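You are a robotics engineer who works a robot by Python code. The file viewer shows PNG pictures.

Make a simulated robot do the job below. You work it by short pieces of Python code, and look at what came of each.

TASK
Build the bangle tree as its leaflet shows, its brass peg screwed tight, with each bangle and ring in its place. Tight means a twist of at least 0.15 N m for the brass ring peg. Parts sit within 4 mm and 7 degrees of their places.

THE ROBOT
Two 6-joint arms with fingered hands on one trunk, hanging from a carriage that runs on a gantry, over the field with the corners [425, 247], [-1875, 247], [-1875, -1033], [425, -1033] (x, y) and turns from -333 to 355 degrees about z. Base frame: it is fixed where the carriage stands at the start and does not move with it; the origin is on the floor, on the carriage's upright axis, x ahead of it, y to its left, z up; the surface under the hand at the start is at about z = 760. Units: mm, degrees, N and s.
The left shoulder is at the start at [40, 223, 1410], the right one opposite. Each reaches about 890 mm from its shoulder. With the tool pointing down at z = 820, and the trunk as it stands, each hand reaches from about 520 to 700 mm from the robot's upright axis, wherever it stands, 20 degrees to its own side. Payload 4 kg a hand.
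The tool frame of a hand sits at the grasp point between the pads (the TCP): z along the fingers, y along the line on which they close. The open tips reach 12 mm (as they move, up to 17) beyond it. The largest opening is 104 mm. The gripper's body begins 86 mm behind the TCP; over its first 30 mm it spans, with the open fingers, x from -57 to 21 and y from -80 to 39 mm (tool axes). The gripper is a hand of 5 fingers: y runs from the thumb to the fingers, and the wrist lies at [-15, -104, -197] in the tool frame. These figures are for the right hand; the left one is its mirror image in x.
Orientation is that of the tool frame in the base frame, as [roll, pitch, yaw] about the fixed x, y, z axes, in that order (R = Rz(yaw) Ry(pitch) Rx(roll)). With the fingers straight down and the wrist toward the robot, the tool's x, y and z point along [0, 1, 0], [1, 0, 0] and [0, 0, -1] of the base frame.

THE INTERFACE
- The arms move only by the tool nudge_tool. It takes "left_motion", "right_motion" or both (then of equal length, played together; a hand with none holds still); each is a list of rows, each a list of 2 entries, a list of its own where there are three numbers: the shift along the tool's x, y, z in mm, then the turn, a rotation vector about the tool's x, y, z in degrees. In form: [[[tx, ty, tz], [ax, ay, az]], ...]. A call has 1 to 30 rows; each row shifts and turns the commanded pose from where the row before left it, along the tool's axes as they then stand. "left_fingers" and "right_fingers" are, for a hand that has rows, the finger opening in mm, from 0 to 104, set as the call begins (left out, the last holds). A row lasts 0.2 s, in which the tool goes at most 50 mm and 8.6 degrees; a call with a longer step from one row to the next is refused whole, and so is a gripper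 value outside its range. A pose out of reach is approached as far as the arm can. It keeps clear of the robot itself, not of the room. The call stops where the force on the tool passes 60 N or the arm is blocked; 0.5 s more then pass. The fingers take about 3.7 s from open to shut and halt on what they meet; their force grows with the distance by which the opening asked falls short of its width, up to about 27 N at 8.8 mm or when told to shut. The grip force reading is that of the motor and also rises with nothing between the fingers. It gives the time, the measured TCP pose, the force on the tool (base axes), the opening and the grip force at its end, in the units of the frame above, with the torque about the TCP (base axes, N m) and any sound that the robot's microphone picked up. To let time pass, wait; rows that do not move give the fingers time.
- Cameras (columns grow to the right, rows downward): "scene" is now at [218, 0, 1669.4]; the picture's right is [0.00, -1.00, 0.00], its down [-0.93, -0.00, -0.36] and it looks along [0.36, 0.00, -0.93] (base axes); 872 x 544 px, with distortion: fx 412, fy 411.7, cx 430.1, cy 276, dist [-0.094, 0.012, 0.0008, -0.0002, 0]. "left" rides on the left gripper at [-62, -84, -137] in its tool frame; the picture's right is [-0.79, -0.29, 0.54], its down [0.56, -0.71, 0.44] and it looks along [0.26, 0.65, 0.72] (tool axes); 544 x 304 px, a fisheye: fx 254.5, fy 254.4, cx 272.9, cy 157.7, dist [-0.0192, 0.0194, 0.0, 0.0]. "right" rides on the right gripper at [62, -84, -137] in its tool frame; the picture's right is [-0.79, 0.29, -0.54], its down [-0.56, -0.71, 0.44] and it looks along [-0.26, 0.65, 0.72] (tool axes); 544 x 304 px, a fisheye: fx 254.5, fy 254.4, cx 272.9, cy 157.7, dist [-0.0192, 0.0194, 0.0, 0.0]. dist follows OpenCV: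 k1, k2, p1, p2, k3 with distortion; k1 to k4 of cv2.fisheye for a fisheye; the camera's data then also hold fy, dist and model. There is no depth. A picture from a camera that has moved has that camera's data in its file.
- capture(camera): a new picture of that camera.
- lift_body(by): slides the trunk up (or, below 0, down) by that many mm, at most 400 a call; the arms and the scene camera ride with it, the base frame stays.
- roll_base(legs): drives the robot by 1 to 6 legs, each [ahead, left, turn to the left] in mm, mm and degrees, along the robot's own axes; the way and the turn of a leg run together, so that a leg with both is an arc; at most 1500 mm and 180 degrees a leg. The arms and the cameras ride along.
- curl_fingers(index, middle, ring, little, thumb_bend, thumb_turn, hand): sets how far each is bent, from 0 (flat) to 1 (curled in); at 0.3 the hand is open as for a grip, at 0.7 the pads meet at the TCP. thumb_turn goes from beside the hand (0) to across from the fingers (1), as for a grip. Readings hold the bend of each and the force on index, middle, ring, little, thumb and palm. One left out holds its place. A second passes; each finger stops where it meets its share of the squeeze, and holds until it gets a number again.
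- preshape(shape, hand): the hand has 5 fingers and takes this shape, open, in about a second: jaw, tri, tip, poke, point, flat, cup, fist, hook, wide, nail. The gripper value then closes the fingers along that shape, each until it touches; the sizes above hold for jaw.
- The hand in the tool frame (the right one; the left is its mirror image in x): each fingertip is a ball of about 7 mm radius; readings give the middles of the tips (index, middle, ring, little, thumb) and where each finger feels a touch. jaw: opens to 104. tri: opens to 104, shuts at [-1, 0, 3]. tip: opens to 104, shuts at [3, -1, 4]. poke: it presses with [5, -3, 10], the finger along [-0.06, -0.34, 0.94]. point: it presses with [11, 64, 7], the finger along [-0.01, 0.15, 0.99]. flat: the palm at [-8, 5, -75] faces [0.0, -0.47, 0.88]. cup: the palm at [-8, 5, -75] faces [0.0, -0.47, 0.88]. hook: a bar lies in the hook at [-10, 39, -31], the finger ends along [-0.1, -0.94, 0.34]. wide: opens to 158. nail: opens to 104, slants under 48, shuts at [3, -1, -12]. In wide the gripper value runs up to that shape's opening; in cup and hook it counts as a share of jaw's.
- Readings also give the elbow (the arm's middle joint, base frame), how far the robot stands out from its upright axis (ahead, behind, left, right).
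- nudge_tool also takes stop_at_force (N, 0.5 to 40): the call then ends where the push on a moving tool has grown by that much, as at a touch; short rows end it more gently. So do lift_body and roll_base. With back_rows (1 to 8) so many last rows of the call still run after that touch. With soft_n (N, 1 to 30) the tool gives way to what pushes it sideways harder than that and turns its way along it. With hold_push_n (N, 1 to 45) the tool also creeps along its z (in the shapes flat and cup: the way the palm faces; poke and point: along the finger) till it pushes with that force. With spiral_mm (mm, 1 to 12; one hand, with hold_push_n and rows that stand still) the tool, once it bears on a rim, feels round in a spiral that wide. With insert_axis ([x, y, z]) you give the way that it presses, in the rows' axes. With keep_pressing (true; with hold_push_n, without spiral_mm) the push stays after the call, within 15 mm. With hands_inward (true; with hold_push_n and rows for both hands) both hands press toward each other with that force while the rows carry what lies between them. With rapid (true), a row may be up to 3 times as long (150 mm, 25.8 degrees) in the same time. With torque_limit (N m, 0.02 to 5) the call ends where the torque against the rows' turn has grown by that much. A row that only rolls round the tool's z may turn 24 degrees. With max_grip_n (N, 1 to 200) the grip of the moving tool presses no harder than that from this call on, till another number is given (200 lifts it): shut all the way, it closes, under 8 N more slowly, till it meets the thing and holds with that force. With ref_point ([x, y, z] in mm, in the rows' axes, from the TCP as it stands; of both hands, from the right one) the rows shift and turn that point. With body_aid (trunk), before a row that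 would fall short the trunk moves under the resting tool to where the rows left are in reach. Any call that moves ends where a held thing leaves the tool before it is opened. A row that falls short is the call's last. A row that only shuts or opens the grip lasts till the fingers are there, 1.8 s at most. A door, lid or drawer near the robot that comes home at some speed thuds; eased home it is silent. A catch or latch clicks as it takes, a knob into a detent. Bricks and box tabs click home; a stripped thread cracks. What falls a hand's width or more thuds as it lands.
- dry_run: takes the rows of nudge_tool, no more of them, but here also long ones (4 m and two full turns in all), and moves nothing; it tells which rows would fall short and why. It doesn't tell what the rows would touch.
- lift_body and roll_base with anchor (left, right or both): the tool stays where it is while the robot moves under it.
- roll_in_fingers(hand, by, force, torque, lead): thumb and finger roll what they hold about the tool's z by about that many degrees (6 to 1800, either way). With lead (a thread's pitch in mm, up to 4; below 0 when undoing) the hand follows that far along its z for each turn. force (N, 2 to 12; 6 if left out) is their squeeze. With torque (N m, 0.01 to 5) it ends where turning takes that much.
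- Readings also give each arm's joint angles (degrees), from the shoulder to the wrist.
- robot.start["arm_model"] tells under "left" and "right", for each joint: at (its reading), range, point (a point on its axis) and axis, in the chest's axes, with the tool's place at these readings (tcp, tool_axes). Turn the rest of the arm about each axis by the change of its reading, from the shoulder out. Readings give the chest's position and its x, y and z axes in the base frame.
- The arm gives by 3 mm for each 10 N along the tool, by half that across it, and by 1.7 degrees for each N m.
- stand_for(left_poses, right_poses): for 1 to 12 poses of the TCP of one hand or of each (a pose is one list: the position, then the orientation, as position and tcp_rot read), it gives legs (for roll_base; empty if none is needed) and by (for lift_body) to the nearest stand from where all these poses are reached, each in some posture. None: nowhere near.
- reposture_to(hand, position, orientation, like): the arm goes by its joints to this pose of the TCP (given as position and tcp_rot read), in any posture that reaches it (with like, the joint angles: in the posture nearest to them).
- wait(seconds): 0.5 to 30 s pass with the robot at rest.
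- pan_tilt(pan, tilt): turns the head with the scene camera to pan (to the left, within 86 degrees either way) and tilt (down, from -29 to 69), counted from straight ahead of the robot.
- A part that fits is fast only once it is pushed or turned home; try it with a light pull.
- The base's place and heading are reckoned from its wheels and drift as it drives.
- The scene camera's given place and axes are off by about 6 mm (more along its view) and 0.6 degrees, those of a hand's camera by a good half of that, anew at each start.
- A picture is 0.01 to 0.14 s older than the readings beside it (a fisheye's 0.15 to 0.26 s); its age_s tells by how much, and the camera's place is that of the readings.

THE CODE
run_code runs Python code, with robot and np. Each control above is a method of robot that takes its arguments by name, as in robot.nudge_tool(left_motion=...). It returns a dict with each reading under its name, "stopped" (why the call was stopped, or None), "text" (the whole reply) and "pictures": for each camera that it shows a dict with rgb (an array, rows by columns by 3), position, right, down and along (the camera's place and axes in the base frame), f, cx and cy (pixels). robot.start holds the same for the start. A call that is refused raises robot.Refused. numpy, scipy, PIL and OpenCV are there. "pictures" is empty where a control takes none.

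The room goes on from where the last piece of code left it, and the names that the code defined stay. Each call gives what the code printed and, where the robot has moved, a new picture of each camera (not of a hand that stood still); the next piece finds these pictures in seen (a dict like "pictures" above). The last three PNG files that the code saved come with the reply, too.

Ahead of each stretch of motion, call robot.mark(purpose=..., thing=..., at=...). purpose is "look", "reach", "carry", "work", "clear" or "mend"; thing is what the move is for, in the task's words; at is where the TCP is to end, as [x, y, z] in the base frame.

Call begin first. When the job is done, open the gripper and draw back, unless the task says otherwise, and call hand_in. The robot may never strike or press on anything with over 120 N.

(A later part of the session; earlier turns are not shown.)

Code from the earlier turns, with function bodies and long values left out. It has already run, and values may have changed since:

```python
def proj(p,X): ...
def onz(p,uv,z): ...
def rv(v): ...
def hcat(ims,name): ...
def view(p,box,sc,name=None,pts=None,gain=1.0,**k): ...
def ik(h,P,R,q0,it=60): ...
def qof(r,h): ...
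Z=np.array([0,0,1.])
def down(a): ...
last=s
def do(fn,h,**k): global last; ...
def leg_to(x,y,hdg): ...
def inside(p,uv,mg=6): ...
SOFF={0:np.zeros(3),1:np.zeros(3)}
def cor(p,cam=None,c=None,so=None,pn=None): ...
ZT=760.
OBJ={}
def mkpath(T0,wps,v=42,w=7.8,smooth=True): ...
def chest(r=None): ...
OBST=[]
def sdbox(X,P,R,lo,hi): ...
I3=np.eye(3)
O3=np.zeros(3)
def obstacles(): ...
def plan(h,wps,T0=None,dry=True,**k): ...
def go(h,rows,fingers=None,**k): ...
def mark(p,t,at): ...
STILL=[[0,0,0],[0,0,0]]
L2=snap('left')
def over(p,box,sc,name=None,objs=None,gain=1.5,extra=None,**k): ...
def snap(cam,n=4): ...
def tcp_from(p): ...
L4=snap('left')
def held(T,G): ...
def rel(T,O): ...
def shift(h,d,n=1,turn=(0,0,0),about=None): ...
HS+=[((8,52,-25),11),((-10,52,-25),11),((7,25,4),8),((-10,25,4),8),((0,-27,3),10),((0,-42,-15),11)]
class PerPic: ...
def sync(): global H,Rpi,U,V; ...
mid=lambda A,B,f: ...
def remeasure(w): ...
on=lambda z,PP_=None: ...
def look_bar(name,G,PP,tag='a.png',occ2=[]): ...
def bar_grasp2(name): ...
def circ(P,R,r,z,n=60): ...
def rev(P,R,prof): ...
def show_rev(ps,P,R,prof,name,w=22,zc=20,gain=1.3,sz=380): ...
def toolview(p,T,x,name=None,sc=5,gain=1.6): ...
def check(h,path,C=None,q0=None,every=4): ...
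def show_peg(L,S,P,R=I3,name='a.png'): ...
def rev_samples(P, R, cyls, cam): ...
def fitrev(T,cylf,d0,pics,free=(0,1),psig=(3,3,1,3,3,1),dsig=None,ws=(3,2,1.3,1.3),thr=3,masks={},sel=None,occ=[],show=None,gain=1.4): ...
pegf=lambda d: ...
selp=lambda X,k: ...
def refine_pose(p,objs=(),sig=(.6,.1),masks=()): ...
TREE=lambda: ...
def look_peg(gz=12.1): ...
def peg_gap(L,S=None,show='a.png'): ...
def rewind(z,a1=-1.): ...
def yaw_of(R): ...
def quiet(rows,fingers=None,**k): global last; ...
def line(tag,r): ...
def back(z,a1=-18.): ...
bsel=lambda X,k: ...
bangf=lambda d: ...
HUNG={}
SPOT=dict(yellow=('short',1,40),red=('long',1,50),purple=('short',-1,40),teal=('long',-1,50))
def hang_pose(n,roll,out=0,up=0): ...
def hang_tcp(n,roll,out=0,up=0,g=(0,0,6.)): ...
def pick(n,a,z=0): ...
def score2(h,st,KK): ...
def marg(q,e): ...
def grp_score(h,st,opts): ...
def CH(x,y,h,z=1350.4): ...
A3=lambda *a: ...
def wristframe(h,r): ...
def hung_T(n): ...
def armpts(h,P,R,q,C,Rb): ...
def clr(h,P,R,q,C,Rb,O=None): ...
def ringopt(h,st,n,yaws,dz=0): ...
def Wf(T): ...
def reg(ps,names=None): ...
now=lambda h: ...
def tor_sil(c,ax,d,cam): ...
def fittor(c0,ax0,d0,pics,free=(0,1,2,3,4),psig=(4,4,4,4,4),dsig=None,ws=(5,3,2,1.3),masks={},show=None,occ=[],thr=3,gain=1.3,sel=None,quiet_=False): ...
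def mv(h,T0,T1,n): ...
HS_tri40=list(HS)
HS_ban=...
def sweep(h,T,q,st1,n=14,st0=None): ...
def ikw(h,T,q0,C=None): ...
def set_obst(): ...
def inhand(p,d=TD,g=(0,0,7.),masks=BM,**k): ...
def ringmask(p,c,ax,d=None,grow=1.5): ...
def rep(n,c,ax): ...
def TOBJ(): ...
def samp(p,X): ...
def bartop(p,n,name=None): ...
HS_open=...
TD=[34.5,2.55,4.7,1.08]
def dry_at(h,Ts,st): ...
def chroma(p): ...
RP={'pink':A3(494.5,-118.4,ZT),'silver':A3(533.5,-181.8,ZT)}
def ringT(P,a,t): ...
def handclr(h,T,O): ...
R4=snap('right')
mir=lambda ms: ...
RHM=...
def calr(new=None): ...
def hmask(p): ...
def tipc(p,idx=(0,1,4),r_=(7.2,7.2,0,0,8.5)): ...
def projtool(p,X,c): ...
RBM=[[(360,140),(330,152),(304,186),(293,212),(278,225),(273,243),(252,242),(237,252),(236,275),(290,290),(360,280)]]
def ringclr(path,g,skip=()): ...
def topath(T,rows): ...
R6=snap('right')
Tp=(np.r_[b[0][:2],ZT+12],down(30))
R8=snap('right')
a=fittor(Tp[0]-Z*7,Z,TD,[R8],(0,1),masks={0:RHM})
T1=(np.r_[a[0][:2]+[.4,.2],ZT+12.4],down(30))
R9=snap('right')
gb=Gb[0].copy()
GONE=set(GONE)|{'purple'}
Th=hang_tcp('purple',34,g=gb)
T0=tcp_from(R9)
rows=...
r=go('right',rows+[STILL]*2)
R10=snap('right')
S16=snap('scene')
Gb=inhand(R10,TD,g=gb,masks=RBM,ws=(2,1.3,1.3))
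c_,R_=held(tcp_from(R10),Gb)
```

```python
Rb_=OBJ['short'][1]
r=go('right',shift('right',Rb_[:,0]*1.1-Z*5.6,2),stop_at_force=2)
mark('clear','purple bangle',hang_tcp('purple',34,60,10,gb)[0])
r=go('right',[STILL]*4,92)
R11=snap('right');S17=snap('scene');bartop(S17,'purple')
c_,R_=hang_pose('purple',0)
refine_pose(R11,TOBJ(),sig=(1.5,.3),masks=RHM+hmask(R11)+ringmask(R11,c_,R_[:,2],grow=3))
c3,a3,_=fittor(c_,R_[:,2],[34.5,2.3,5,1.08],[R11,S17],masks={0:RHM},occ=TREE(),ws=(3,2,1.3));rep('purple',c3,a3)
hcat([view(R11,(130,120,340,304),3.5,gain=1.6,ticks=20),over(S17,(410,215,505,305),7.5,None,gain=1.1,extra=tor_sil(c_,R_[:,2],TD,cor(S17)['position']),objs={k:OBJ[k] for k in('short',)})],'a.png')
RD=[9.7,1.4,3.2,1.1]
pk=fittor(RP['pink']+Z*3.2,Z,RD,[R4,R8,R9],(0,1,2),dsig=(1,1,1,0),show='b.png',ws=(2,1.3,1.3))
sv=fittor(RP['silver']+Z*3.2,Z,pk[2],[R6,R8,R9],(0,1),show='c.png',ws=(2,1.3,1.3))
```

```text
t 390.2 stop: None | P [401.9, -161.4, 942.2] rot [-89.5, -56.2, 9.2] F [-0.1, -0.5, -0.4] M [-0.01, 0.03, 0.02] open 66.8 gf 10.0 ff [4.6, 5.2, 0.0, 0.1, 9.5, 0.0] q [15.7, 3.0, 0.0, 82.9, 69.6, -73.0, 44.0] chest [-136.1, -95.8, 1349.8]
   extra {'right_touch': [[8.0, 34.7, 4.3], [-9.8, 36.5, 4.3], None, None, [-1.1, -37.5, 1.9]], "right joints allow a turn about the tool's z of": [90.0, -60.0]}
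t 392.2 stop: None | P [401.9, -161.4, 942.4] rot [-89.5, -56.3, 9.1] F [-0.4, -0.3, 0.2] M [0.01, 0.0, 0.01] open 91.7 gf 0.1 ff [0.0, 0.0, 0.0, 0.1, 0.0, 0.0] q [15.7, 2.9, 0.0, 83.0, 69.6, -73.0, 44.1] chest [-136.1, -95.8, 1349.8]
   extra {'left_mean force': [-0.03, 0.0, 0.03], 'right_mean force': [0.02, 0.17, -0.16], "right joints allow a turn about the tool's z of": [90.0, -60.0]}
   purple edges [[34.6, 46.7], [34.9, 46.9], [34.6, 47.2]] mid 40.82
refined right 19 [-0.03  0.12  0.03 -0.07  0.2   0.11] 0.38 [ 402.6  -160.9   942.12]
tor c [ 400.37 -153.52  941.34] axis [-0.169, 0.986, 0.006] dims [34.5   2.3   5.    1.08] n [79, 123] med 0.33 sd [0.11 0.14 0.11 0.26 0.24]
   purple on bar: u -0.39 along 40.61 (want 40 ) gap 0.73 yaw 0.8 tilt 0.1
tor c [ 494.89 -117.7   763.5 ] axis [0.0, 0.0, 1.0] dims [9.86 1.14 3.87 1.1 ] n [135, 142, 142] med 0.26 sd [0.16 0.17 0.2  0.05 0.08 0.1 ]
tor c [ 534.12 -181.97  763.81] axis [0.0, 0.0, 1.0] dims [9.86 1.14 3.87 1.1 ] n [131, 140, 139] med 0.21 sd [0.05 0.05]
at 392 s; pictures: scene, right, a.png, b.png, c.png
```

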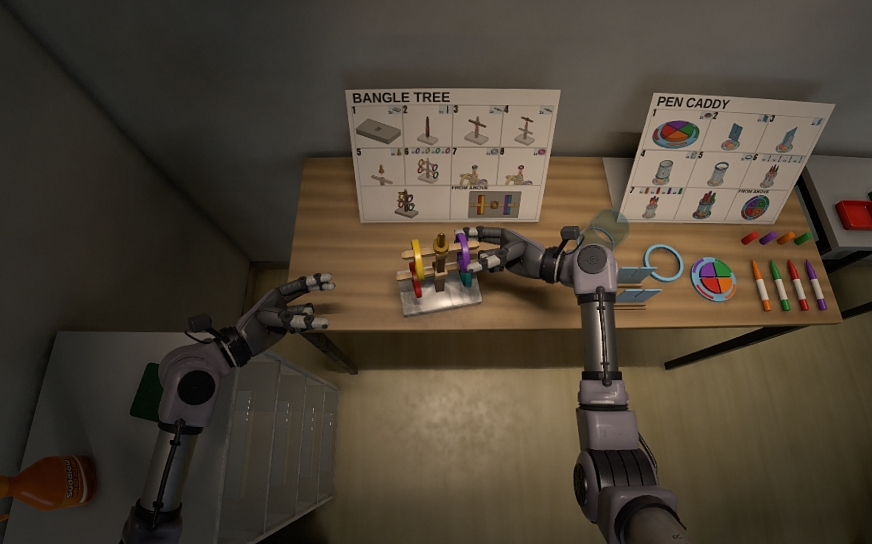

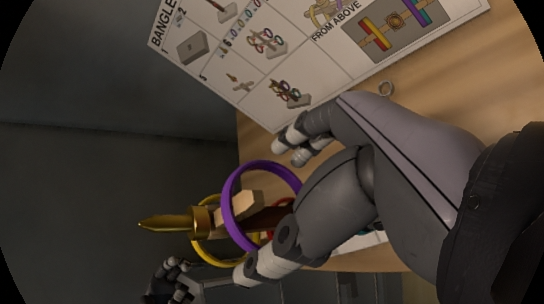

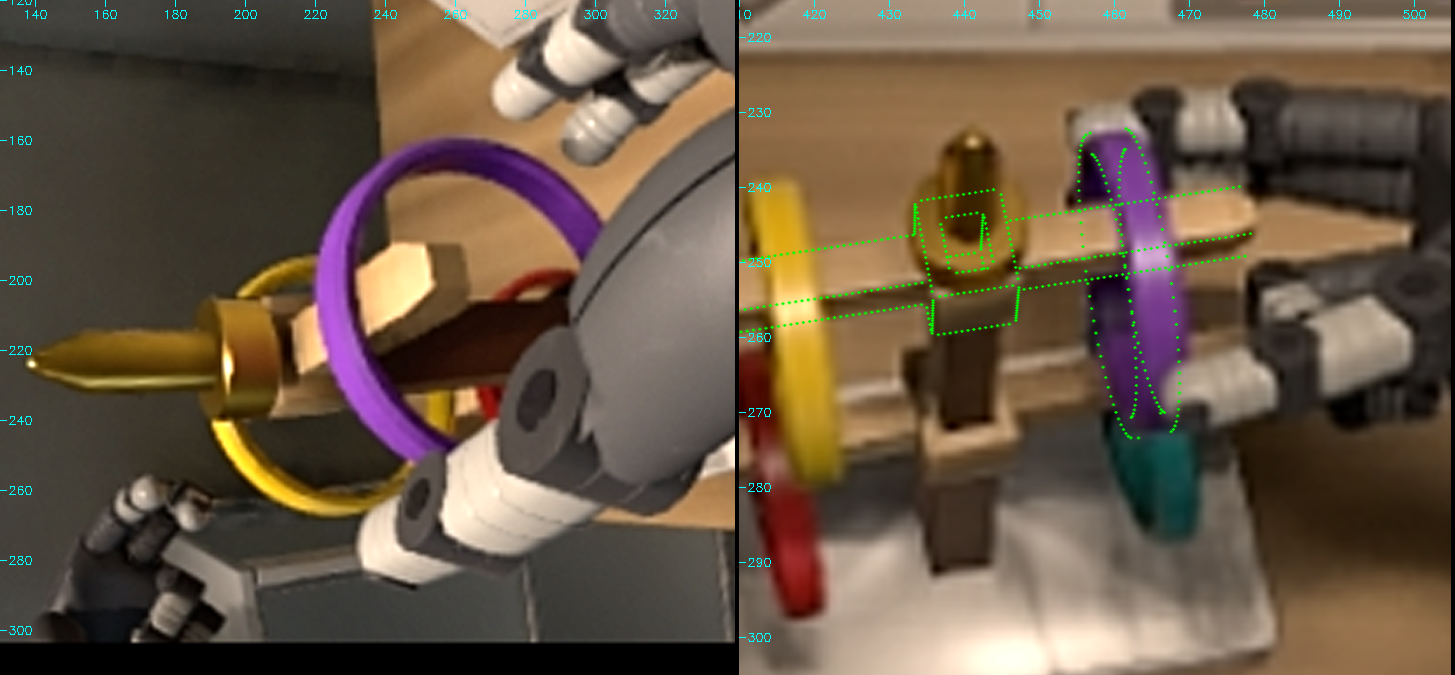

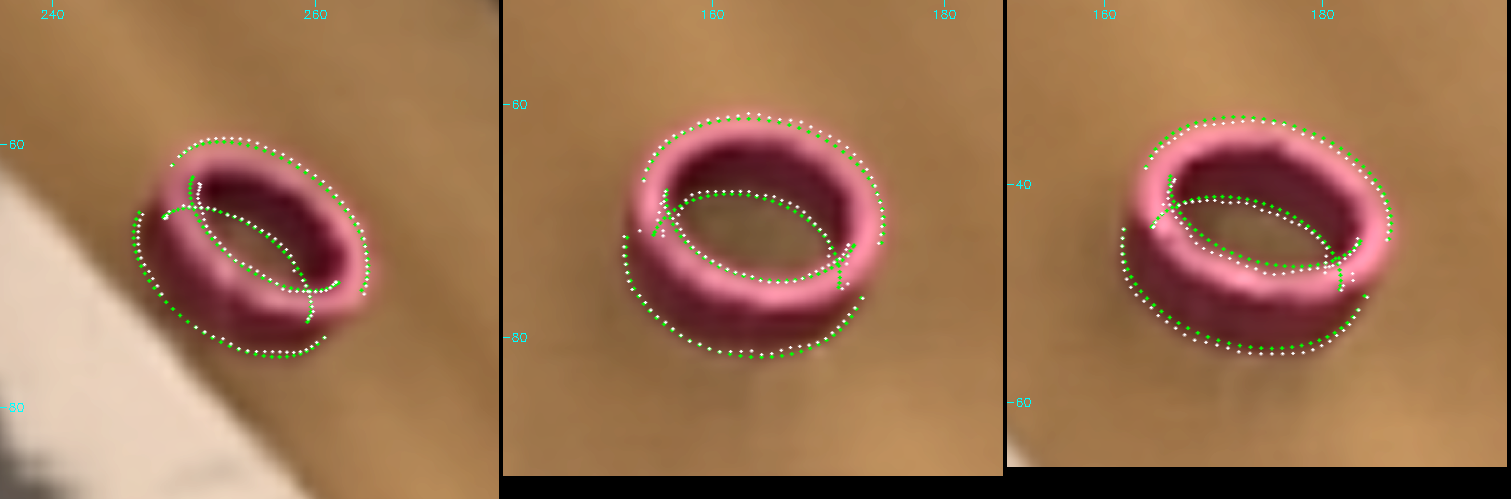

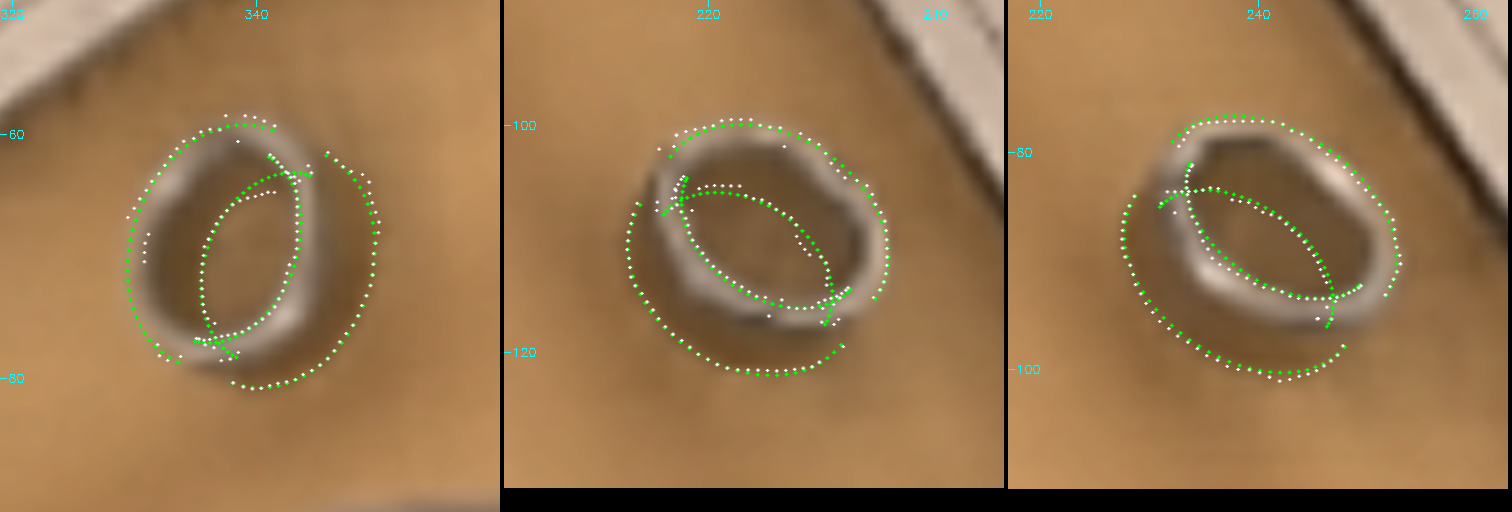

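```python
HUNG['purple']=hung_T('purple');set_obst();OALL=[o for o in obstacles() if o[0]!='table']
RD=[9.85,1.2,3.7,1.1];RP={'pink':A3(494.8,-118.0,ZT),'silver':A3(534.1,-181.9,ZT)}
HS[:]=HS_tri40[:14]+[((7,26,4),7),((-10,26,4),7),((0,-27,3),9),((0,-36,-14),10)]+HS_tri40[18:]
def ringT(P,a,t=0): return P+Z*11.3,down(a)@rv([0,t,0])
CAND={}
for n in RP:
    print(n);CAND[n]=[]
    for a_ in (50,60,70,80,90,100,110,120):
        row=[(t,handclr('right',ringT(RP[n],a_,t),OALL)) for t in (-3,0,3)];print('  ',a_,row);CAND[n]+=[(a_,t) for t,c in row if c[0]>=7]
res=[]
for x in (-90,-50,-10):
  for y in (-380,-320,-260,-200,-140):
    for hg in (20,32,44,54):
        C,Rb=CH(x,y,hg);o=[]
        for n in RP:
            b=(-99,)
            for a_,t in CAND[n]:
                T=ringT(RP[n],a_,t);q,e=ik('right',Rb.T@(T[0]-C),Rb.T@T[1],[15,5,70,30,-70,-55],12);m=marg(q,e)-abs(t)*.7
                if m<b[0]: continue
                c=clr('right',*T,q,C,Rb,[o_ for o_ in OALL if o_[0]!='leaf']);c2_=clr('right',*T,q,C,Rb,OALL[:1]);m=min(m,min(c[0]-8,c2_[0]+2)-abs(t)*.7)
                if m>b[0]: b=(round(float(m),1),a_,t,np.round(q).astype(int).tolist(),c,c2_[0])
            o.append(b)
        o.append(grp_score('right',[x,y,hg,1350],[(a_,[(A3(394.5,-113.4,z),down(a_),[5,5,120,30,-95,-30]) for z in (1050,1000)]) for a_ in (50,70,90,105)]))
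        res.append((min(a[0] for a in o),[x,y,hg],o))
res.sort(key=lambda a:-a[0])
for a_ in res[:14]: print(a_)
```

```text
pink
   50 [(-3, (-21, 'purple', 1)), (0, (-15, 'purple', 1)), (3, (-19, 'purple', 0))]
   60 [(-3, (-19, 'purple', 0)), (0, (-18, 'purple', 0)), (3, (-14, 'purple', 0))]
   70 [(-3, (-5, 'purple', 0)), (0, (-1, 'purple', 0)), (3, (2, 'purple', 0))]
   80 [(-3, (3, 'long', 0)), (0, (7, 'long', 0)), (3, (11, 'long', 0))]
   90 [(-3, (6, 'long', 0)), (0, (11, 'long', 0)), (3, (18, 'long', 0))]
   100 [(-3, (18, 'long', 0)), (0, (24, 'long', 0)), (3, (31, 'long', 0))]
   110 [(-3, (23, 'base', 12)), (0, (24, 'base', 12)), (3, (26, 'base', 12))]
   120 [(-3, (16, 'base', 12)), (0, (18, 'base', 12)), (3, (19, 'base', 12))]
silver
   50 [(-3, (2, 'leaf', 15)), (0, (2, 'leaf', 15)), (3, (2, 'leaf', 13))]
   60 [(-3, (5, 'leaf', 15)), (0, (5, 'leaf', 15)), (3, (4, 'leaf', 18))]
   70 [(-3, (7, 'leaf', 18)), (0, (5, 'leaf', 18)), (3, (2, 'leaf', 18))]
   80 [(-3, (7, 'leaf', 18)), (0, (4, 'leaf', 18)), (3, (1, 'leaf', 18))]
   90 [(-3, (7, 'leaf', 18)), (0, (4, 'leaf', 18)), (3, (1, 'leaf', 18))]
   100 [(-3, (9, 'leaf', 18)), (0, (6, 'leaf', 18)), (3, (3, 'leaf', 18))]
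   110 [(-3, (12, 'leaf', 18)), (0, (9, 'leaf', 18)), (3, (6, 'leaf', 18))]
   120 [(-3, (10, 'leaf', 16)), (0, (10, 'leaf', 16)), (3, (10, 'leaf', 18))]
(12.0, [-90, -320, 54], [(20.9, 100, 3, [16, 21, 69, 53, -68, -60], (31, 'purple', 26), 37), (12.0, 120, 0, [22, 28, 56, 64, -78, -89], (44, 'base', 12), 10), (12.9, 105, [[13, 29, 127, 57, -99, -20], [8, 25, 123, 52, -95, -26]])])
(10.0, [-90, -380, 54], [(20.9, 100, 3, [26, 15, 57, 47, -66, -62], (31, 'long', 0), 37), (12.0, 120, 0, [33, 22, 43, 57, -76, -91], (44, 'base', 12), 10), (10.0, 70, [[19, -2, 122, 8, -105, -11], [13, -2, 119, 8, -96, -13]])])
(7.9, [-90, -140, 32], [(13.9, 110, 3, [27, 14, 56, 49, -85, -88], (24, 'short', 23), 40), (11.9, 110, -3, [27, 21, 53, 56, -82, -97], (50, 'base', 12), 12), (7.9, 90, [[12, 22, 132, 56, -106, -23], [7, 19, 128, 50, -102, -31]])])
(7.6, [-90, -200, 44], [(17.9, 100, 3, [13, 22, 73, 57, -74, -67], (28, 'purple', 25), 37), (12.0, 120, 0, [22, 28, 55, 63, -84, -97], (44, 'base', 12), 10), (7.6, 105, [[6, 42, 132, 70, -92, -22], [2, 35, 128, 64, -91, -30]])])
(6.9, [-50, -320, 54], [(16.9, 100, 3, [10, 19, 79, 50, -68, -55], (27, 'purple', 26), 37), (12.0, 120, 0, [13, 27, 70, 63, -77, -81], (44, 'base', 12), 10), (6.9, 105, [[11, 21, 133, 51, -105, -19], [6, 18, 129, 45, -100, -26]])])
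(6.6, [-90, -260, 44], [(17.9, 100, 3, [21, 15, 65, 49, -73, -68], (28, 'purple', 25), 37), (12.0, 120, 0, [30, 22, 48, 57, -82, -96], (44, 'base', 12), 10), (6.6, 90, [[14, 14, 130, 42, -108, -20], [9, 12, 126, 38, -102, -26]])])
(5.8, [-90, -260, 54], [(19.9, 100, 3, [8, 28, 77, 61, -67, -59], (30, 'purple', 26), 37), (12.0, 120, 0, [13, 35, 63, 72, -77, -89], (44, 'base', 12), 10), (5.8, 105, [[-3, 57, 134, 71, -74, -12], [-5, 47, 130, 64, -76, -20]])])
(4.2, [-50, -380, 54], [(17.9, 100, 3, [19, 12, 69, 44, -68, -56], (28, 'purple', 26), 37), (12.0, 120, 0, [22, 21, 61, 56, -77, -82], (44, 'base', 12), 10), (4.2, 90, [[18, -1, 125, 21, -111, -23], [12, -1, 122, 20, -102, -26]])])
(3.3, [-50, -140, 32], [(10.0, 110, 0, [16, 13, 73, 49, -85, -83], (18, 'short', 23), 43), (12.0, 120, 0, [24, 20, 59, 55, -90, -100], (44, 'base', 12), 10), (3.3, 105, [[11, 22, 135, 64, -112, -30], [6, 18, 131, 57, -109, -40]])])
(2.9, [-90, -320, 44], [(19.2, 100, 3, [29, 9, 55, 44, -70, -69], (30, 'purple', 25), 37), (11.9, 110, -3, [28, 17, 53, 52, -73, -85], (50, 'base', 12), 12), (2.9, 90, [[21, -1, 121, 26, -112, -29], [16, -1, 117, 25, -104, -33]])])
(1.8, [-90, -380, 44], [(15.8, 100, 0, [37, 4, 42, 38, -63, -71], (24, 'long', 0), 40), (11.3, 110, -3, [39, 11, 37, 47, -68, -88], (50, 'base', 12), 12), (1.8, 105, [[30, -6, 107, 28, -113, -42], [26, -6, 103, 27, -106, -46]])])
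(1.7, [-50, -260, 44], [(17.9, 100, 3, [14, 13, 76, 47, -74, -63], (28, 'purple', 25), 37), (12.0, 120, 0, [19, 21, 65, 57, -84, -88], (44, 'base', 12), 10), (1.7, 70, [[10, -8, 137, 8, -113, -21], [4, -8, 133, 9, -103, -23]])])
(1.3, [-10, -320, 54], [(16.0, 110, 0, [6, 16, 85, 48, -72, -62], (24, 'base', 12), 43), (12.0, 120, 0, [6, 26, 81, 62, -76, -75], (44, 'base', 12), 10), (1.3, 105, [[9, 10, 138, 41, -114, -22], [4, 8, 134, 37, -106, -29]])])
(1.2, [-90, -200, 32], [(16.0, 110, 0, [30, 8, 53, 44, -80, -88], (24, 'base', 12), 43), (11.9, 110, -3, [32, 15, 48, 50, -79, -96], (50, 'base', 12), 12), (1.2, 70, [[16, -7, 129, 16, -114, -27], [10, -6, 125, 16, -105, -30]])])
at 392 s; pictures: none, as the robot has not moved
```

```python
res=[]
for x in (-130,-110,-90):
  for y in (-300,-260,-220,-180,-140):
    for hg in (36,42,48):
        C,Rb=CH(x,y,hg);o=[]
        for n,a_ in (('pink',104),('silver',116)):
            T=ringT(RP[n],a_,0);q,e=ik('right',Rb.T@(T[0]-C),Rb.T@T[1],[15,5,70,30,-70,-55],20);c=clr('right',*T,q,C,Rb,OALL[1:]);o.append((round(float(min(marg(q,e),c[0]-8)),1),np.round(q).astype(int).tolist(),c))
        o.append(grp_score('right',[x,y,hg,1350],[(a_,[(A3(394.5,-113.4,z),down(a_),[5,5,120,30,-95,-30]) for z in (1052,1000)]) for a_ in (70,90,105)]))
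        res.append((min(a[0] for a in o),[x,y,hg],o))
res.sort(key=lambda a:-a[0])
for a_ in res[:8]: print(a_)
for k,p in list(globals().items()):
    if isinstance(p,dict) and 'f32' in p and 'cam' in p and 'raw' not in p and p['cam']!='scene':
        uv=proj(cor(p),A3(-520,0,0))
        if inside(p,uv,0)[0]: print(k,uv)
```

```text
(13.9, [-110, -260, 48], [(19.0, [19, 21, 65, 54, -72, -72], (27, 'purple', 25)), (20.1, [27, 27, 48, 62, -79, -93], (47, 'base', 12)), (13.9, 105, [[13, 33, 126, 64, -98, -23], [8, 29, 122, 58, -95, -31]])])
(13.8, [-130, -220, 48], [(20.0, [18, 26, 64, 60, -72, -75], (28, 'purple', 25)), (15.0, [30, 31, 40, 65, -80, -100], (47, 'base', 12)), (13.8, 105, [[6, 50, 126, 75, -84, -23], [3, 44, 122, 69, -83, -30]])])
(11.3, [-110, -180, 42], [(18.0, [17, 22, 67, 57, -75, -76], (26, 'purple', 25)), (18.5, [28, 28, 46, 62, -83, -100], (47, 'base', 12)), (11.3, 105, [[8, 43, 129, 74, -91, -26], [4, 37, 125, 67, -90, -33]])])
(11.1, [-130, -180, 48], [(20.0, [13, 30, 67, 65, -71, -75], (28, 'purple', 25)), (17.2, [25, 34, 44, 69, -80, -101], (47, 'base', 12)), (11.1, 105, [[-10, 78, 129, 88, -55, -24], [-9, 62, 125, 79, -65, -29]])])
(11.0, [-110, -220, 42], [(18.0, [22, 18, 63, 52, -75, -76], (26, 'purple', 25)), (15.9, [33, 24, 42, 58, -81, -99], (47, 'base', 12)), (11.0, 105, [[15, 28, 125, 63, -104, -28], [11, 24, 121, 58, -100, -36]])])
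(10.9, [-110, -140, 36], [(14.0, [21, 19, 63, 55, -78, -82], (22, 'short', 23)), (10.9, [37, 24, 33, 56, -83, -108], (47, 'base', 12)), (13.2, 105, [[12, 37, 127, 74, -99, -31], [7, 32, 123, 67, -97, -39]])])
(10.3, [-130, -260, 48], [(20.0, [23, 21, 58, 55, -71, -75], (28, 'purple', 25)), (10.3, [37, 27, 32, 60, -78, -101], (47, 'base', 12)), (17.6, 105, [[15, 35, 122, 65, -97, -25], [10, 30, 118, 60, -94, -32]])])
(10.3, [-90, -260, 48], [(19.0, [15, 20, 71, 53, -72, -69], (27, 'purple', 25)), (25.9, [21, 27, 58, 63, -79, -88], (47, 'base', 12)), (10.3, 105, [[11, 31, 130, 62, -100, -22], [7, 27, 126, 56, -96, -29]])])
L2 [[495.59 189.98]]
L3 [[500.92 183.5 ]]
L4 [[502.81 182.53]]
L5 [[517.5  203.06]]
at 392 s; pictures: none, as the robot has not moved
```

```python
ex=np.vstack([np.linspace([-480,y,0],[-480,y,1000],30) for y in (-200,0,200)]+[np.linspace([x,-400,0],[x,250,0],30) for x in (-480,-300)])
hcat([over(p,(330,40,544,304),3.4,None,{},gain=2,ticks=20,extra=ex) for p in (L2,L4)],'a.png')
```

```text
at 392 s; pictures: a.png
```

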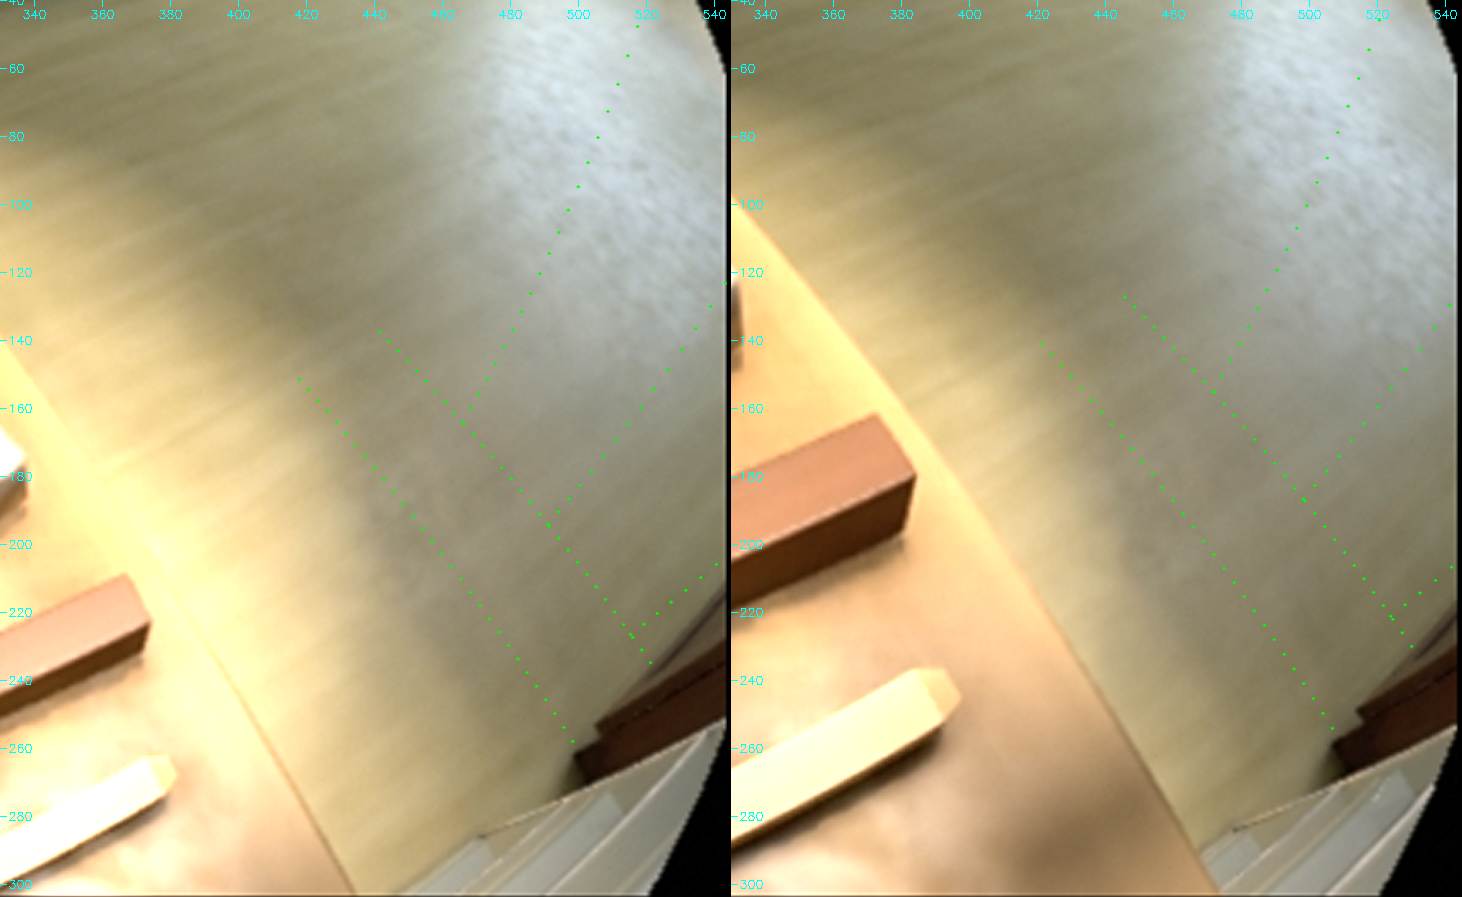

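```python
_so2=set_obst
def set_obst():
    _so2();OBST.append(('cupboard',O3,I3,A3(-1200,255,0),A3(-240,690,2000)))
set_obst();STG=[-112,-255,48]
HS_ring=list(HS);HS[:]=HS_open
sweep('left',now('left'),qof(last,'left'),STG)
T0=tcp_from(R11);Tw=(A3(470,-255,930),down(52))
rows=plan('right',[(T0[0]-T0[1][:,2]*22+Z*3,T0[1],12),(T0[0]-T0[1][:,2]*60+Z*10,T0[1],25),Tw],T0=T0)
q=ikw('right',Tw,[15,5,90,30,-70,-55])[0]
for f in np.linspace(0,1,5):
    C=CH(*(A3(-136,-96,0)*(1-f)+f*np.array(STG)));q,e=ikw('right',Tw,q,C);print(np.round(q),round(e,1),clr('right',*Tw,q,*C,obstacles()))
HS[:]=HS_ring
Ts=ringT(RP['silver'],114,-1)
check('right',mkpath(Tw,[(Ts[0]+Z*70+[-3,-6,0],Ts[1]),(Ts[0]+Z*22,Ts[1],20),Ts]),CH(*STG),q,2)
```

```text
sweep left end [ 44.81 182.61 985.7 ] {'sponge': (78, np.float64(0.23), 2), 'cupboard': (-45, np.float64(0.23), 27), 'cabinet': (54, np.float64(0.69), 7)}
rows 20
   0 [ 403. -161.  942.] [ 16.   3.  83.  69. -73.  44.] err 0.0 dq 0
   4 [ 411. -207.  949.] [ 18.   9.  81.  75. -74.  43.] err 0.0 dq 2
   8 [ 427. -229.  947.] [ 27.   9.  74.  68. -83.  21.] err 0.0 dq 6
   12 [ 442. -238.  941.] [ 33.   5.  72.  53. -88.  -3.] err 0.0 dq 6
   16 [ 458. -248.  935.] [ 34.  -0.  75.  36. -89. -28.] err 0.0 dq 6
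   20 [ 470. -255.  930.] [ 32.  -5.  79.  24. -86. -47.] err 0.0 dq 2
  clear {'post': (40, 0, 15), 'long': (16, 0, 18), 'short': (22, 0, 11), 'peg': (39, 0, 16), 'teal': (12, 0, 15), 'purple': (0, 1, 15)}
  dry: every row is in reach
right fingertips at the last pose, as now bent (base frame): [[496.0, -207.0, 926.0], [511.0, -220.0, 926.0], [487.0, -277.0, 986.0], [498.0, -288.0, 992.0], [437.0, -297.0, 927.0]]
[ 31.  -4.  80.  25. -86. -47.] 0.0 (71, 'purple', 12)
[ 21.   7.  95.  29. -86. -35.] 0.0 (71, 'purple', 12)
[  9.  19. 107.  34. -80. -20.] 0.0 (71, 'purple', 12)
[ -6.  36. 116.  37. -68.  -0.] 0.0 (71, 'purple', 12)
[-31.  61. 122.  30. -45.  34.] 0.0 (71, 'purple', 12)
   0 [ 470. -255.  930.] [-31.  61. 122.  30. -45.  34.] err 0.0 dq 0
   2 [ 478. -247.  919.] [-25.  57. 118.  40. -46.  17.] err 0.0 dq 13
   4 [ 493. -230.  897.] [-14.  51. 109.  58. -52. -16.] err 0.0 dq 16
   6 [ 508. -213.  875.] [ -2.  44.  97.  68. -64. -43.] err 0.0 dq 13
   8 [ 523. -196.  853.] [ 10.  37.  82.  70. -77. -66.] err 0.0 dq 11
   10 [ 532. -186.  823.] [ 19.  32.  68.  67. -82. -81.] err 0.0 dq 6
   12 [ 534. -182.  780.] [ 23.  29.  55.  64. -78. -89.] err 0.0 dq 7
   13 [ 534. -182.  772.] [ 24.  28.  52.  63. -77. -91.] err 0.0 dq 3
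  clear {'table': (-1, 13, 16), 'leaf': (11, 13, 18), 'base': (48, 13, 12), 'long': (69, 3, 14), 'teal': (51, 7, 12), 'purple': (55, 6, 12)}
at 392 s; pictures: scene
```

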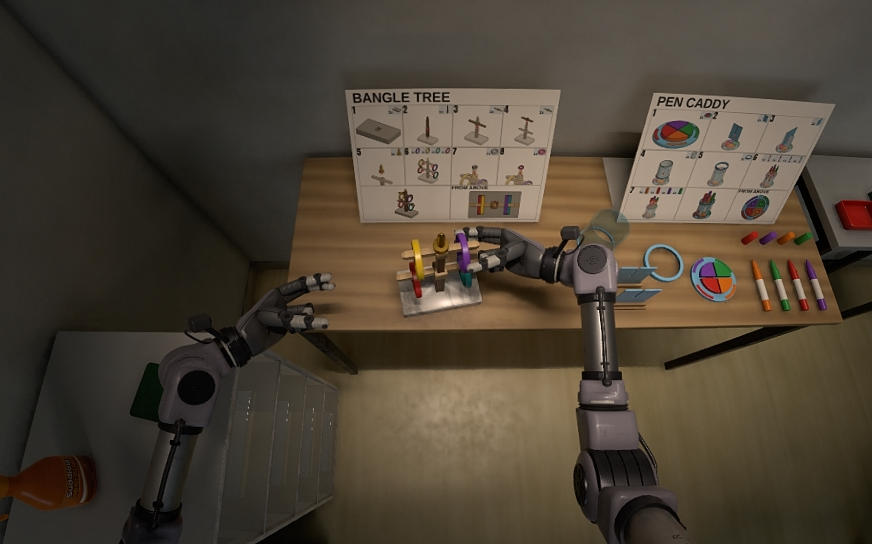

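```python
print(onz(cor(L2),np.array([[499,262.],[505,253]]),0),last['left_elbow'],last['stands out'])
def set_obst():
    _so2();OBST.append(('cupboard',O3,I3,A3(-1200,255,0),A3(-265,690,2000)))
set_obst();HS[:]=HS_open
def arcs(sts,n=8):
    out=[]
    for s0,s1 in zip(sts[:-1],sts[1:]):
        th=s1[2]-s0[2];d=rv([0,0,-s0[2]-th/2])@np.array([s1[0]-s0[0],s1[1]-s0[1],0.]);d/=np.sinc(np.radians(th/2)/np.pi)
        for f in np.linspace(0,1,n): out.append((A3(s0[0],s0[1],1350)+rv([0,0,s0[2]+th*f/2])@d*f*np.sinc(np.radians(th*f/2)/np.pi),rv([0,0,s0[2]+th*f])))
    return out
def legs_of(sts):
    o=[]
    for s0,s1 in zip(sts[:-1],sts[1:]):
        th=s1[2]-s0[2];d=rv([0,0,-s0[2]-th/2])@np.array([s1[0]-s0[0],s1[1]-s0[1],0.]);d/=np.sinc(np.radians(th/2)/np.pi);o.append([round(float(v),1) for v in (d[0],d[1],th)])
    return o
C0,Rb0=chest();st0=[C0[0],C0[1],np.degrees(np.arctan2(Rb0[1,0],Rb0[0,0]))]
XL,radL=armpts('left',*now('left'),qof(last,'left'),C0,Rb0);XL=(XL-C0)@Rb0
def lsweep(sts):
    X=np.vstack([C+XL@R.T for C,R in arcs(sts)]);rad=np.tile(radL,len(X)//len(radL));return {o[0]:round(float((sdbox(X,*o[1:])-rad).min())) for o in obstacles() if o[0] in('cupboard','yellow','short','peg','bottle','sponge')}
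print(lsweep([st0,st0]))
res=[]
for x in (-150,-130,-110):
    for y in (-170,-210,-250):
        for hg in (12,18,24,30):
            d=lsweep([st0,[x,y,hg],STG]);res.append((min(d['cupboard'],min(d.values())+0,min(d['yellow'],d['short'],d['peg'])-30),[x,y,hg],d))
res.sort(key=lambda a:-a[0])
for a_ in res[:10]: print(a_)
for st in ([-105,-290,50],[-100,-320,52],[-90,-330,50]): print(st,lsweep([st0,st]))
```

```text
[[-291.5   266.16    0.  ]
 [-344.    255.3    -0.  ]] [-148.9, 280.2, 1044.1] [607.0, 94.0, 446.0, 323.0]
{'short': 124, 'peg': 180, 'yellow': 145, 'sponge': 87, 'bottle': 109, 'cupboard': 45}
(27, [-110, -250, 12], {'short': 86, 'peg': 137, 'yellow': 98, 'sponge': 87, 'bottle': 109, 'cupboard': 27})
(22, [-110, -210, 12], {'short': 120, 'peg': 174, 'yellow': 136, 'sponge': 87, 'bottle': 109, 'cupboard': 22})
(20, [-130, -250, 12], {'short': 99, 'peg': 146, 'yellow': 106, 'sponge': 87, 'bottle': 109, 'cupboard': 20})
(13, [-110, -250, 18], {'short': 124, 'peg': 180, 'yellow': 145, 'sponge': 87, 'bottle': 109, 'cupboard': 13})
(12, [-150, -250, 12], {'short': 113, 'peg': 158, 'yellow': 117, 'sponge': 87, 'bottle': 109, 'cupboard': 12})
(12, [-130, -210, 12], {'short': 124, 'peg': 180, 'yellow': 143, 'sponge': 87, 'bottle': 109, 'cupboard': 12})
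(11, [-110, -170, 12], {'short': 124, 'peg': 180, 'yellow': 145, 'sponge': 87, 'bottle': 109, 'cupboard': 11})
(6, [-130, -250, 18], {'short': 124, 'peg': 180, 'yellow': 145, 'sponge': 87, 'bottle': 109, 'cupboard': 6})
(5, [-110, -210, 18], {'short': 124, 'peg': 180, 'yellow': 145, 'sponge': 87, 'bottle': 109, 'cupboard': 5})
(2, [-150, -210, 12], {'short': 124, 'peg': 180, 'yellow': 145, 'sponge': 87, 'bottle': 109, 'cupboard': 2})
[-105, -290, 50] {'short': 124, 'peg': 180, 'yellow': 145, 'sponge': 82, 'bottle': 109, 'cupboard': -21}
[-100, -320, 52] {'short': 124, 'peg': 180, 'yellow': 145, 'sponge': 84, 'bottle': 109, 'cupboard': -12}
[-90, -330, 50] {'short': 124, 'peg': 180, 'yellow': 145, 'sponge': 86, 'bottle': 109, 'cupboard': -8}
at 392 s; pictures: none, as the robot has not moved
```

```python
sts=[st0,[-112,-235,7],[-112,-255,16]]
print(lsweep(sts+[STG]),legs_of(sts+[STG]))
T0=tcp_from(R11);Tw1=(A3(455,-252,925),down(56))
rows=plan('right',[(T0[0]-T0[1][:,2]*22+Z*3,T0[1],12),(T0[0]-T0[1][:,2]*60+Z*10,T0[1],25),Tw1],T0=T0,w=8.3)
q=ikw('right',Tw1,[15,5,90,30,-70,-55])[0];G=rel(chest(),Tw1)
for C in arcs(sts,4): T=held(C,G);print(T[0].round(),clr('right',*T,q,*C,obstacles()))
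for hg in (24,32,40,48):
    C=CH(-112,-255,hg);q,e=ikw('right',T,q,C);print(np.round(q),round(e,1),clr('right',*T,q,*C,obstacles()))
```

```text
{'short': 55, 'peg': 108, 'yellow': 70, 'sponge': 87, 'bottle': 109, 'cupboard': 37} [[16.5, -140.4, 7.7], [-4.0, -19.6, 9.0], [0.0, 0.0, 32.0]]
rows 20
   0 [ 403. -161.  942.] [ 16.   3.  83.  69. -73.  44.] err 0.0 dq 0
   4 [ 410. -205.  949.] [ 18.   9.  81.  75. -74.  43.] err 0.0 dq 2
   8 [ 423. -228.  945.] [ 26.   9.  74.  69. -83.  20.] err 0.0 dq 7
   12 [ 434. -237.  938.] [ 32.   6.  72.  54. -89.  -5.] err 0.0 dq 6
   16 [ 446. -245.  931.] [ 33.   0.  76.  38. -91. -30.] err 0.0 dq 6
   20 [ 455. -252.  925.] [ 30.  -4.  81.  26. -89. -51.] err 0.0 dq 2
  clear {'post': (40, 0, 15), 'long': (16, 0, 18), 'short': (22, 0, 11), 'peg': (39, 0, 16), 'teal': (12, 0, 15), 'purple': (0, 1, 15)}
  dry: every row is in reach
right fingertips at the last pose, as now bent (base frame): [[477.0, -202.0, 920.0], [494.0, -213.0, 920.0], [473.0, -272.0, 980.0], [485.0, -282.0, 986.0], [425.0, -296.0, 921.0]]
[ 455. -252.  925.] (53, 'purple', 12)
[ 467. -272.  925.] (73, 'purple', 12)
[ 481. -292.  925.] (93, 'long', 14)
[ 495. -310.  925.] (92, 'tube', 16)
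[ 495. -310.  925.] (92, 'tube', 16)
[ 497. -285.  925.] (96, 'purple', 12)
[ 499. -260.  925.] (79, 'purple', 12)
[ 499. -235.  925.] (65, 'purple', 12)
[ 23.   6.  91.  33. -88. -43.] 0.0 (65, 'purple', 12)
[ 15.  19. 100.  42. -83. -34.] 0.0 (65, 'purple', 12)
[  3.  35. 107.  51. -72. -23.] 0.0 (65, 'purple', 12)
[-16.  58. 112.  59. -49.  -8.] 0.0 (65, 'purple', 12)
at 392 s; pictures: scene
```

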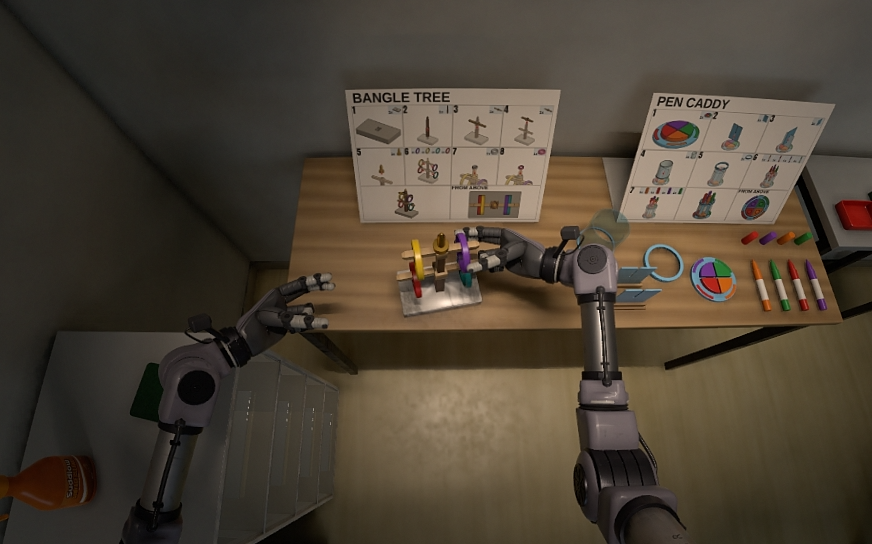

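```python
mark('clear','purple bangle',Tw1[0])
r=go('right',rows)
S18=snap('scene')
for n in SPOT: bartop(S18,n)
if not r['stopped']:
    mark('reach','silver ring',RP['silver']+Z*11)
    r=do('roll_base','right',legs=legs_of(sts));STAND=6;SOFF[6]=SOFF[3].copy()
ex=np.vstack([tor_sil(hang_pose(n,0)[0],hang_pose(n,0)[1][:,2],TD,cor(S18)['position']) for n in SPOT])
over(S18,(385,215,500,320),8,'a.png',{},gain=1.1,extra=ex)
```

```text
t 396.5 stop: None | P [456.4, -251.5, 925.5] rot [-179.9, -0.1, 145.8] F [-0.2, -0.3, 0.1] M [-0.02, 0.0, 0.01] open 91.7 gf 0.0 ff [0.1, 0.1, 0.0, 0.1, 0.0, 0.1] q [30.2, -4.6, 0.0, 80.7, 25.5, -88.3, -50.5] chest [-136.1, -95.7, 1349.8]
   extra {"right joints allow a turn about the tool's z of": [30.0, -60.0]}
   yellow edges [[45.3, 47.6], [36.0, 45.2], [35.3, 46.7]] mid 42.68
   red edges [[44.6, 55.3], [45.2, 54.9], [45.2, 54.8]] mid 50.0
   purple edges [[34.5, 46.9], [34.9, 46.7], [34.7, 46.7]] mid 40.73
   teal edges [[36.0, 58.0], [36.0, 58.8], [36.0, 49.0]] mid 45.63
t 398.7 stop: None | P [500.2, -237.2, 925.0] rot [-179.9, -0.1, 162.1] F [0.3, -0.5, -1.0] M [-0.01, 0.02, 0.01] open 91.7 gf 0.0 ff [0.0, 0.0, 0.1, 0.0, 0.1, 0.0] q [30.2, -4.6, 0.0, 80.7, 25.6, -88.4, -50.4] chest [-111.9, -255.8, 1349.2]
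at 399 s; pictures: scene, right, left, a.png
```

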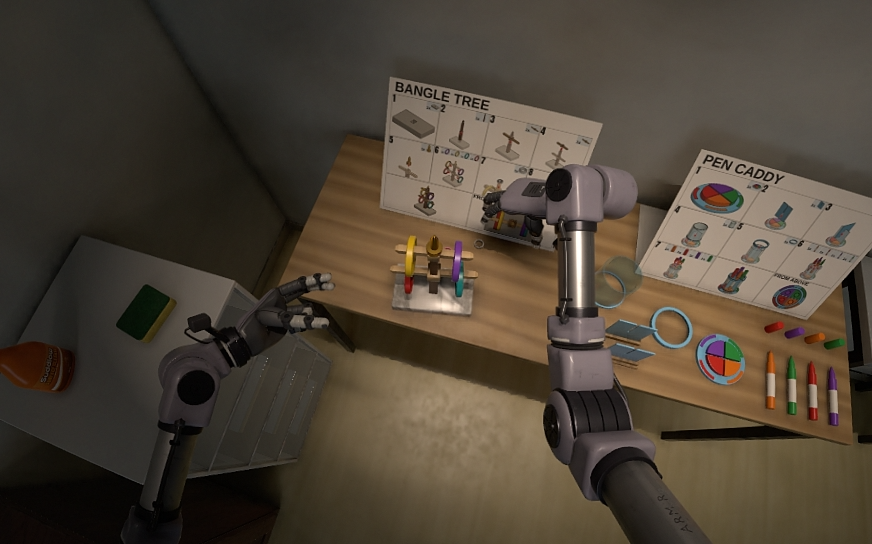

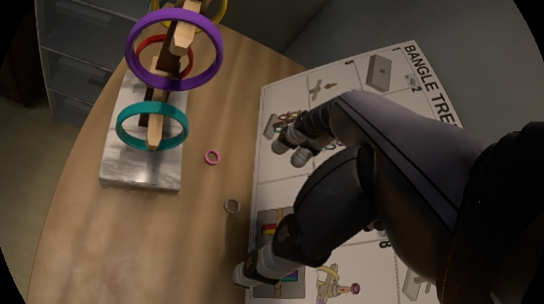

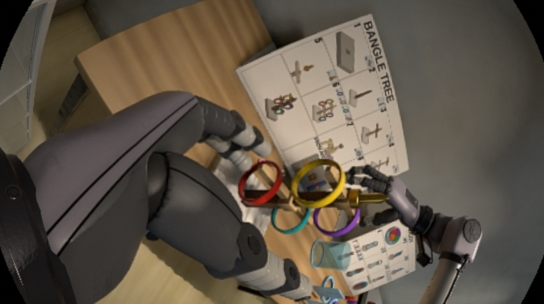

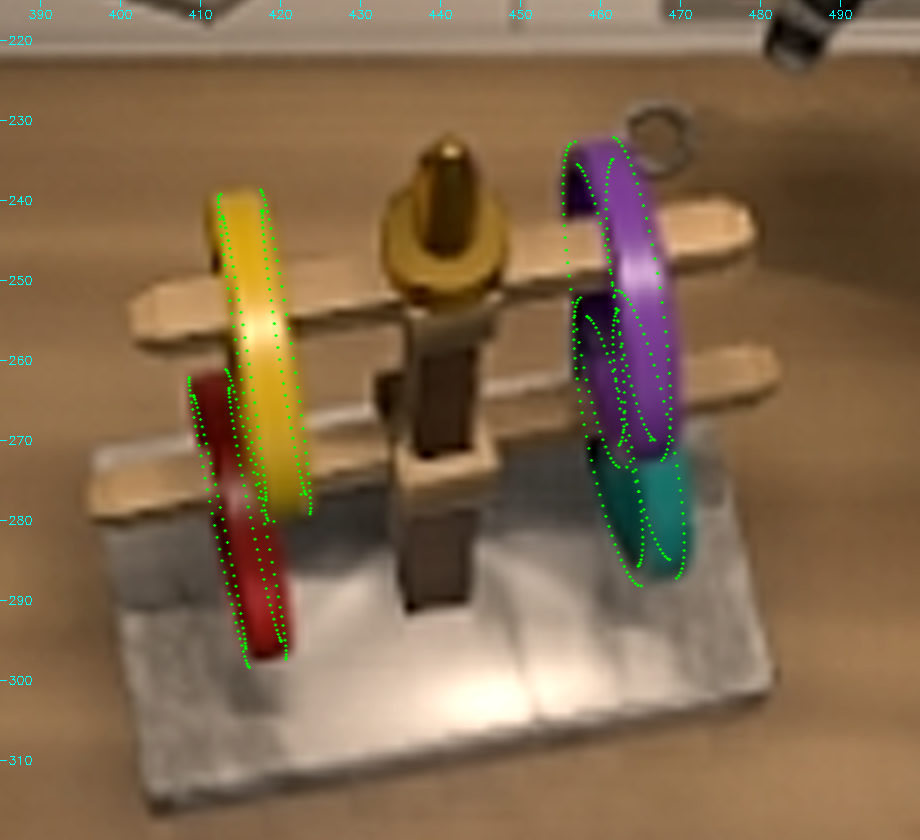

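```python
S19=snap('scene');reg([S19]);R12=snap('right');L58=snap('left')
r=do('roll_base','right',legs=[leg_to(*STG)],anchor='right');STAND=7;SOFF[7]=SOFF[6].copy()
S20=snap('scene');reg([S20]);R13=snap('right')
calr((R13,RHM+hmask(R13),[]))
HS[:]=HS_ring;T0=tcp_from(R13);print(T0[0])
sv=fittor(RP['silver']+Z*3.7,Z,RD,[R13,R12],(0,1),ws=(2,1.3,1.3))
Ts=ringT(RP['silver'],114,-1)
rows=plan('right',[(Ts[0]+Z*70+[-5,-6,0],mid(T0[1],Ts[1],.9)),(Ts[0]+Z*22,Ts[1],20)],T0=T0)
```

```text
reg 30 [ 1.64 -0.17 -0.08] med 0.2 []
t 404.0 stop: None | P [500.4, -234.8, 924.4] rot [-179.9, -0.1, 162.6] F [0.2, -0.3, 0.1] M [0.03, -0.04, 0.0] open 91.7 gf 0.1 ff [0.0, 0.0, 0.1, 0.0, 0.0, 0.1] q [-17.0, 58.5, 0.0, 112.1, 59.5, -48.6, -7.3] chest [-112.2, -255.4, 1349.2]
reg 30 [ 3.53 -0.3  -0.16] med 0.24 []
CAL right [-1.05  1.53 -6.63 -0.42 -0.4   0.24] -> [-1.58  2.86 -6.75 -0.26 -0.37  0.28] med 0.35
    7 164 [-0.57  0.63 -0.6  -0.02 -0.03  0.1 ]
    19 162 [-2.25  0.09 -0.21  0.14  0.04  0.06]
    12 78 [ 1.56  0.64  0.29 -0.04 -0.02  0.01]
    13 76 [ 0.72  0.7   0.34 -0.14  0.09  0.02]
    14 93 [-0.55 -2.12 -0.96 -0.11 -0.09  0.04]
    11 55 [-0.55  0.44 -0.12  0.28 -0.07 -0.15]
    19 30 [ 0.25 -0.08  0.2  -0.03  0.07  0.1 ]
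    9 57 [-1.6  -2.3  -0.23  0.23 -0.13 -0.05]
[ 500.78 -234.    924.4 ]
tor c [ 533.73 -183.04  764.31] axis [0.0, 0.0, 1.0] dims [9.85 1.2  3.7  1.1 ] n [138, 124] med 0.31 sd [0.08 0.09]
rows 10
   0 [ 501. -234.  924.] [-17.  58. 112.  60. -49.  -7.] err 0.0 dq 0
   4 [ 517. -208.  878.] [  1.  44.  94.  70. -67. -47.] err 0.0 dq 12
   8 [ 532. -184.  812.] [ 18.  32.  67.  66. -80. -80.] err 0.0 dq 6
   10 [ 534. -182.  794.] [ 21.  30.  60.  65. -79. -86.] err 0.0 dq 2
  clear {'table': (21, 10, 16), 'leaf': (22, 10, 18), 'base': (56, 10, 12), 'teal': (56, 5, 12), 'purple': (61, 4, 12)}
  dry: every row is in reach
right fingertips at the last pose, as now bent (base frame): [[503.0, -138.0, 789.0], [521.0, -130.0, 789.0], [559.0, -179.0, 850.0], [574.0, -174.0, 856.0], [555.0, -232.0, 790.0]]
at 404 s; pictures: scene, left
```

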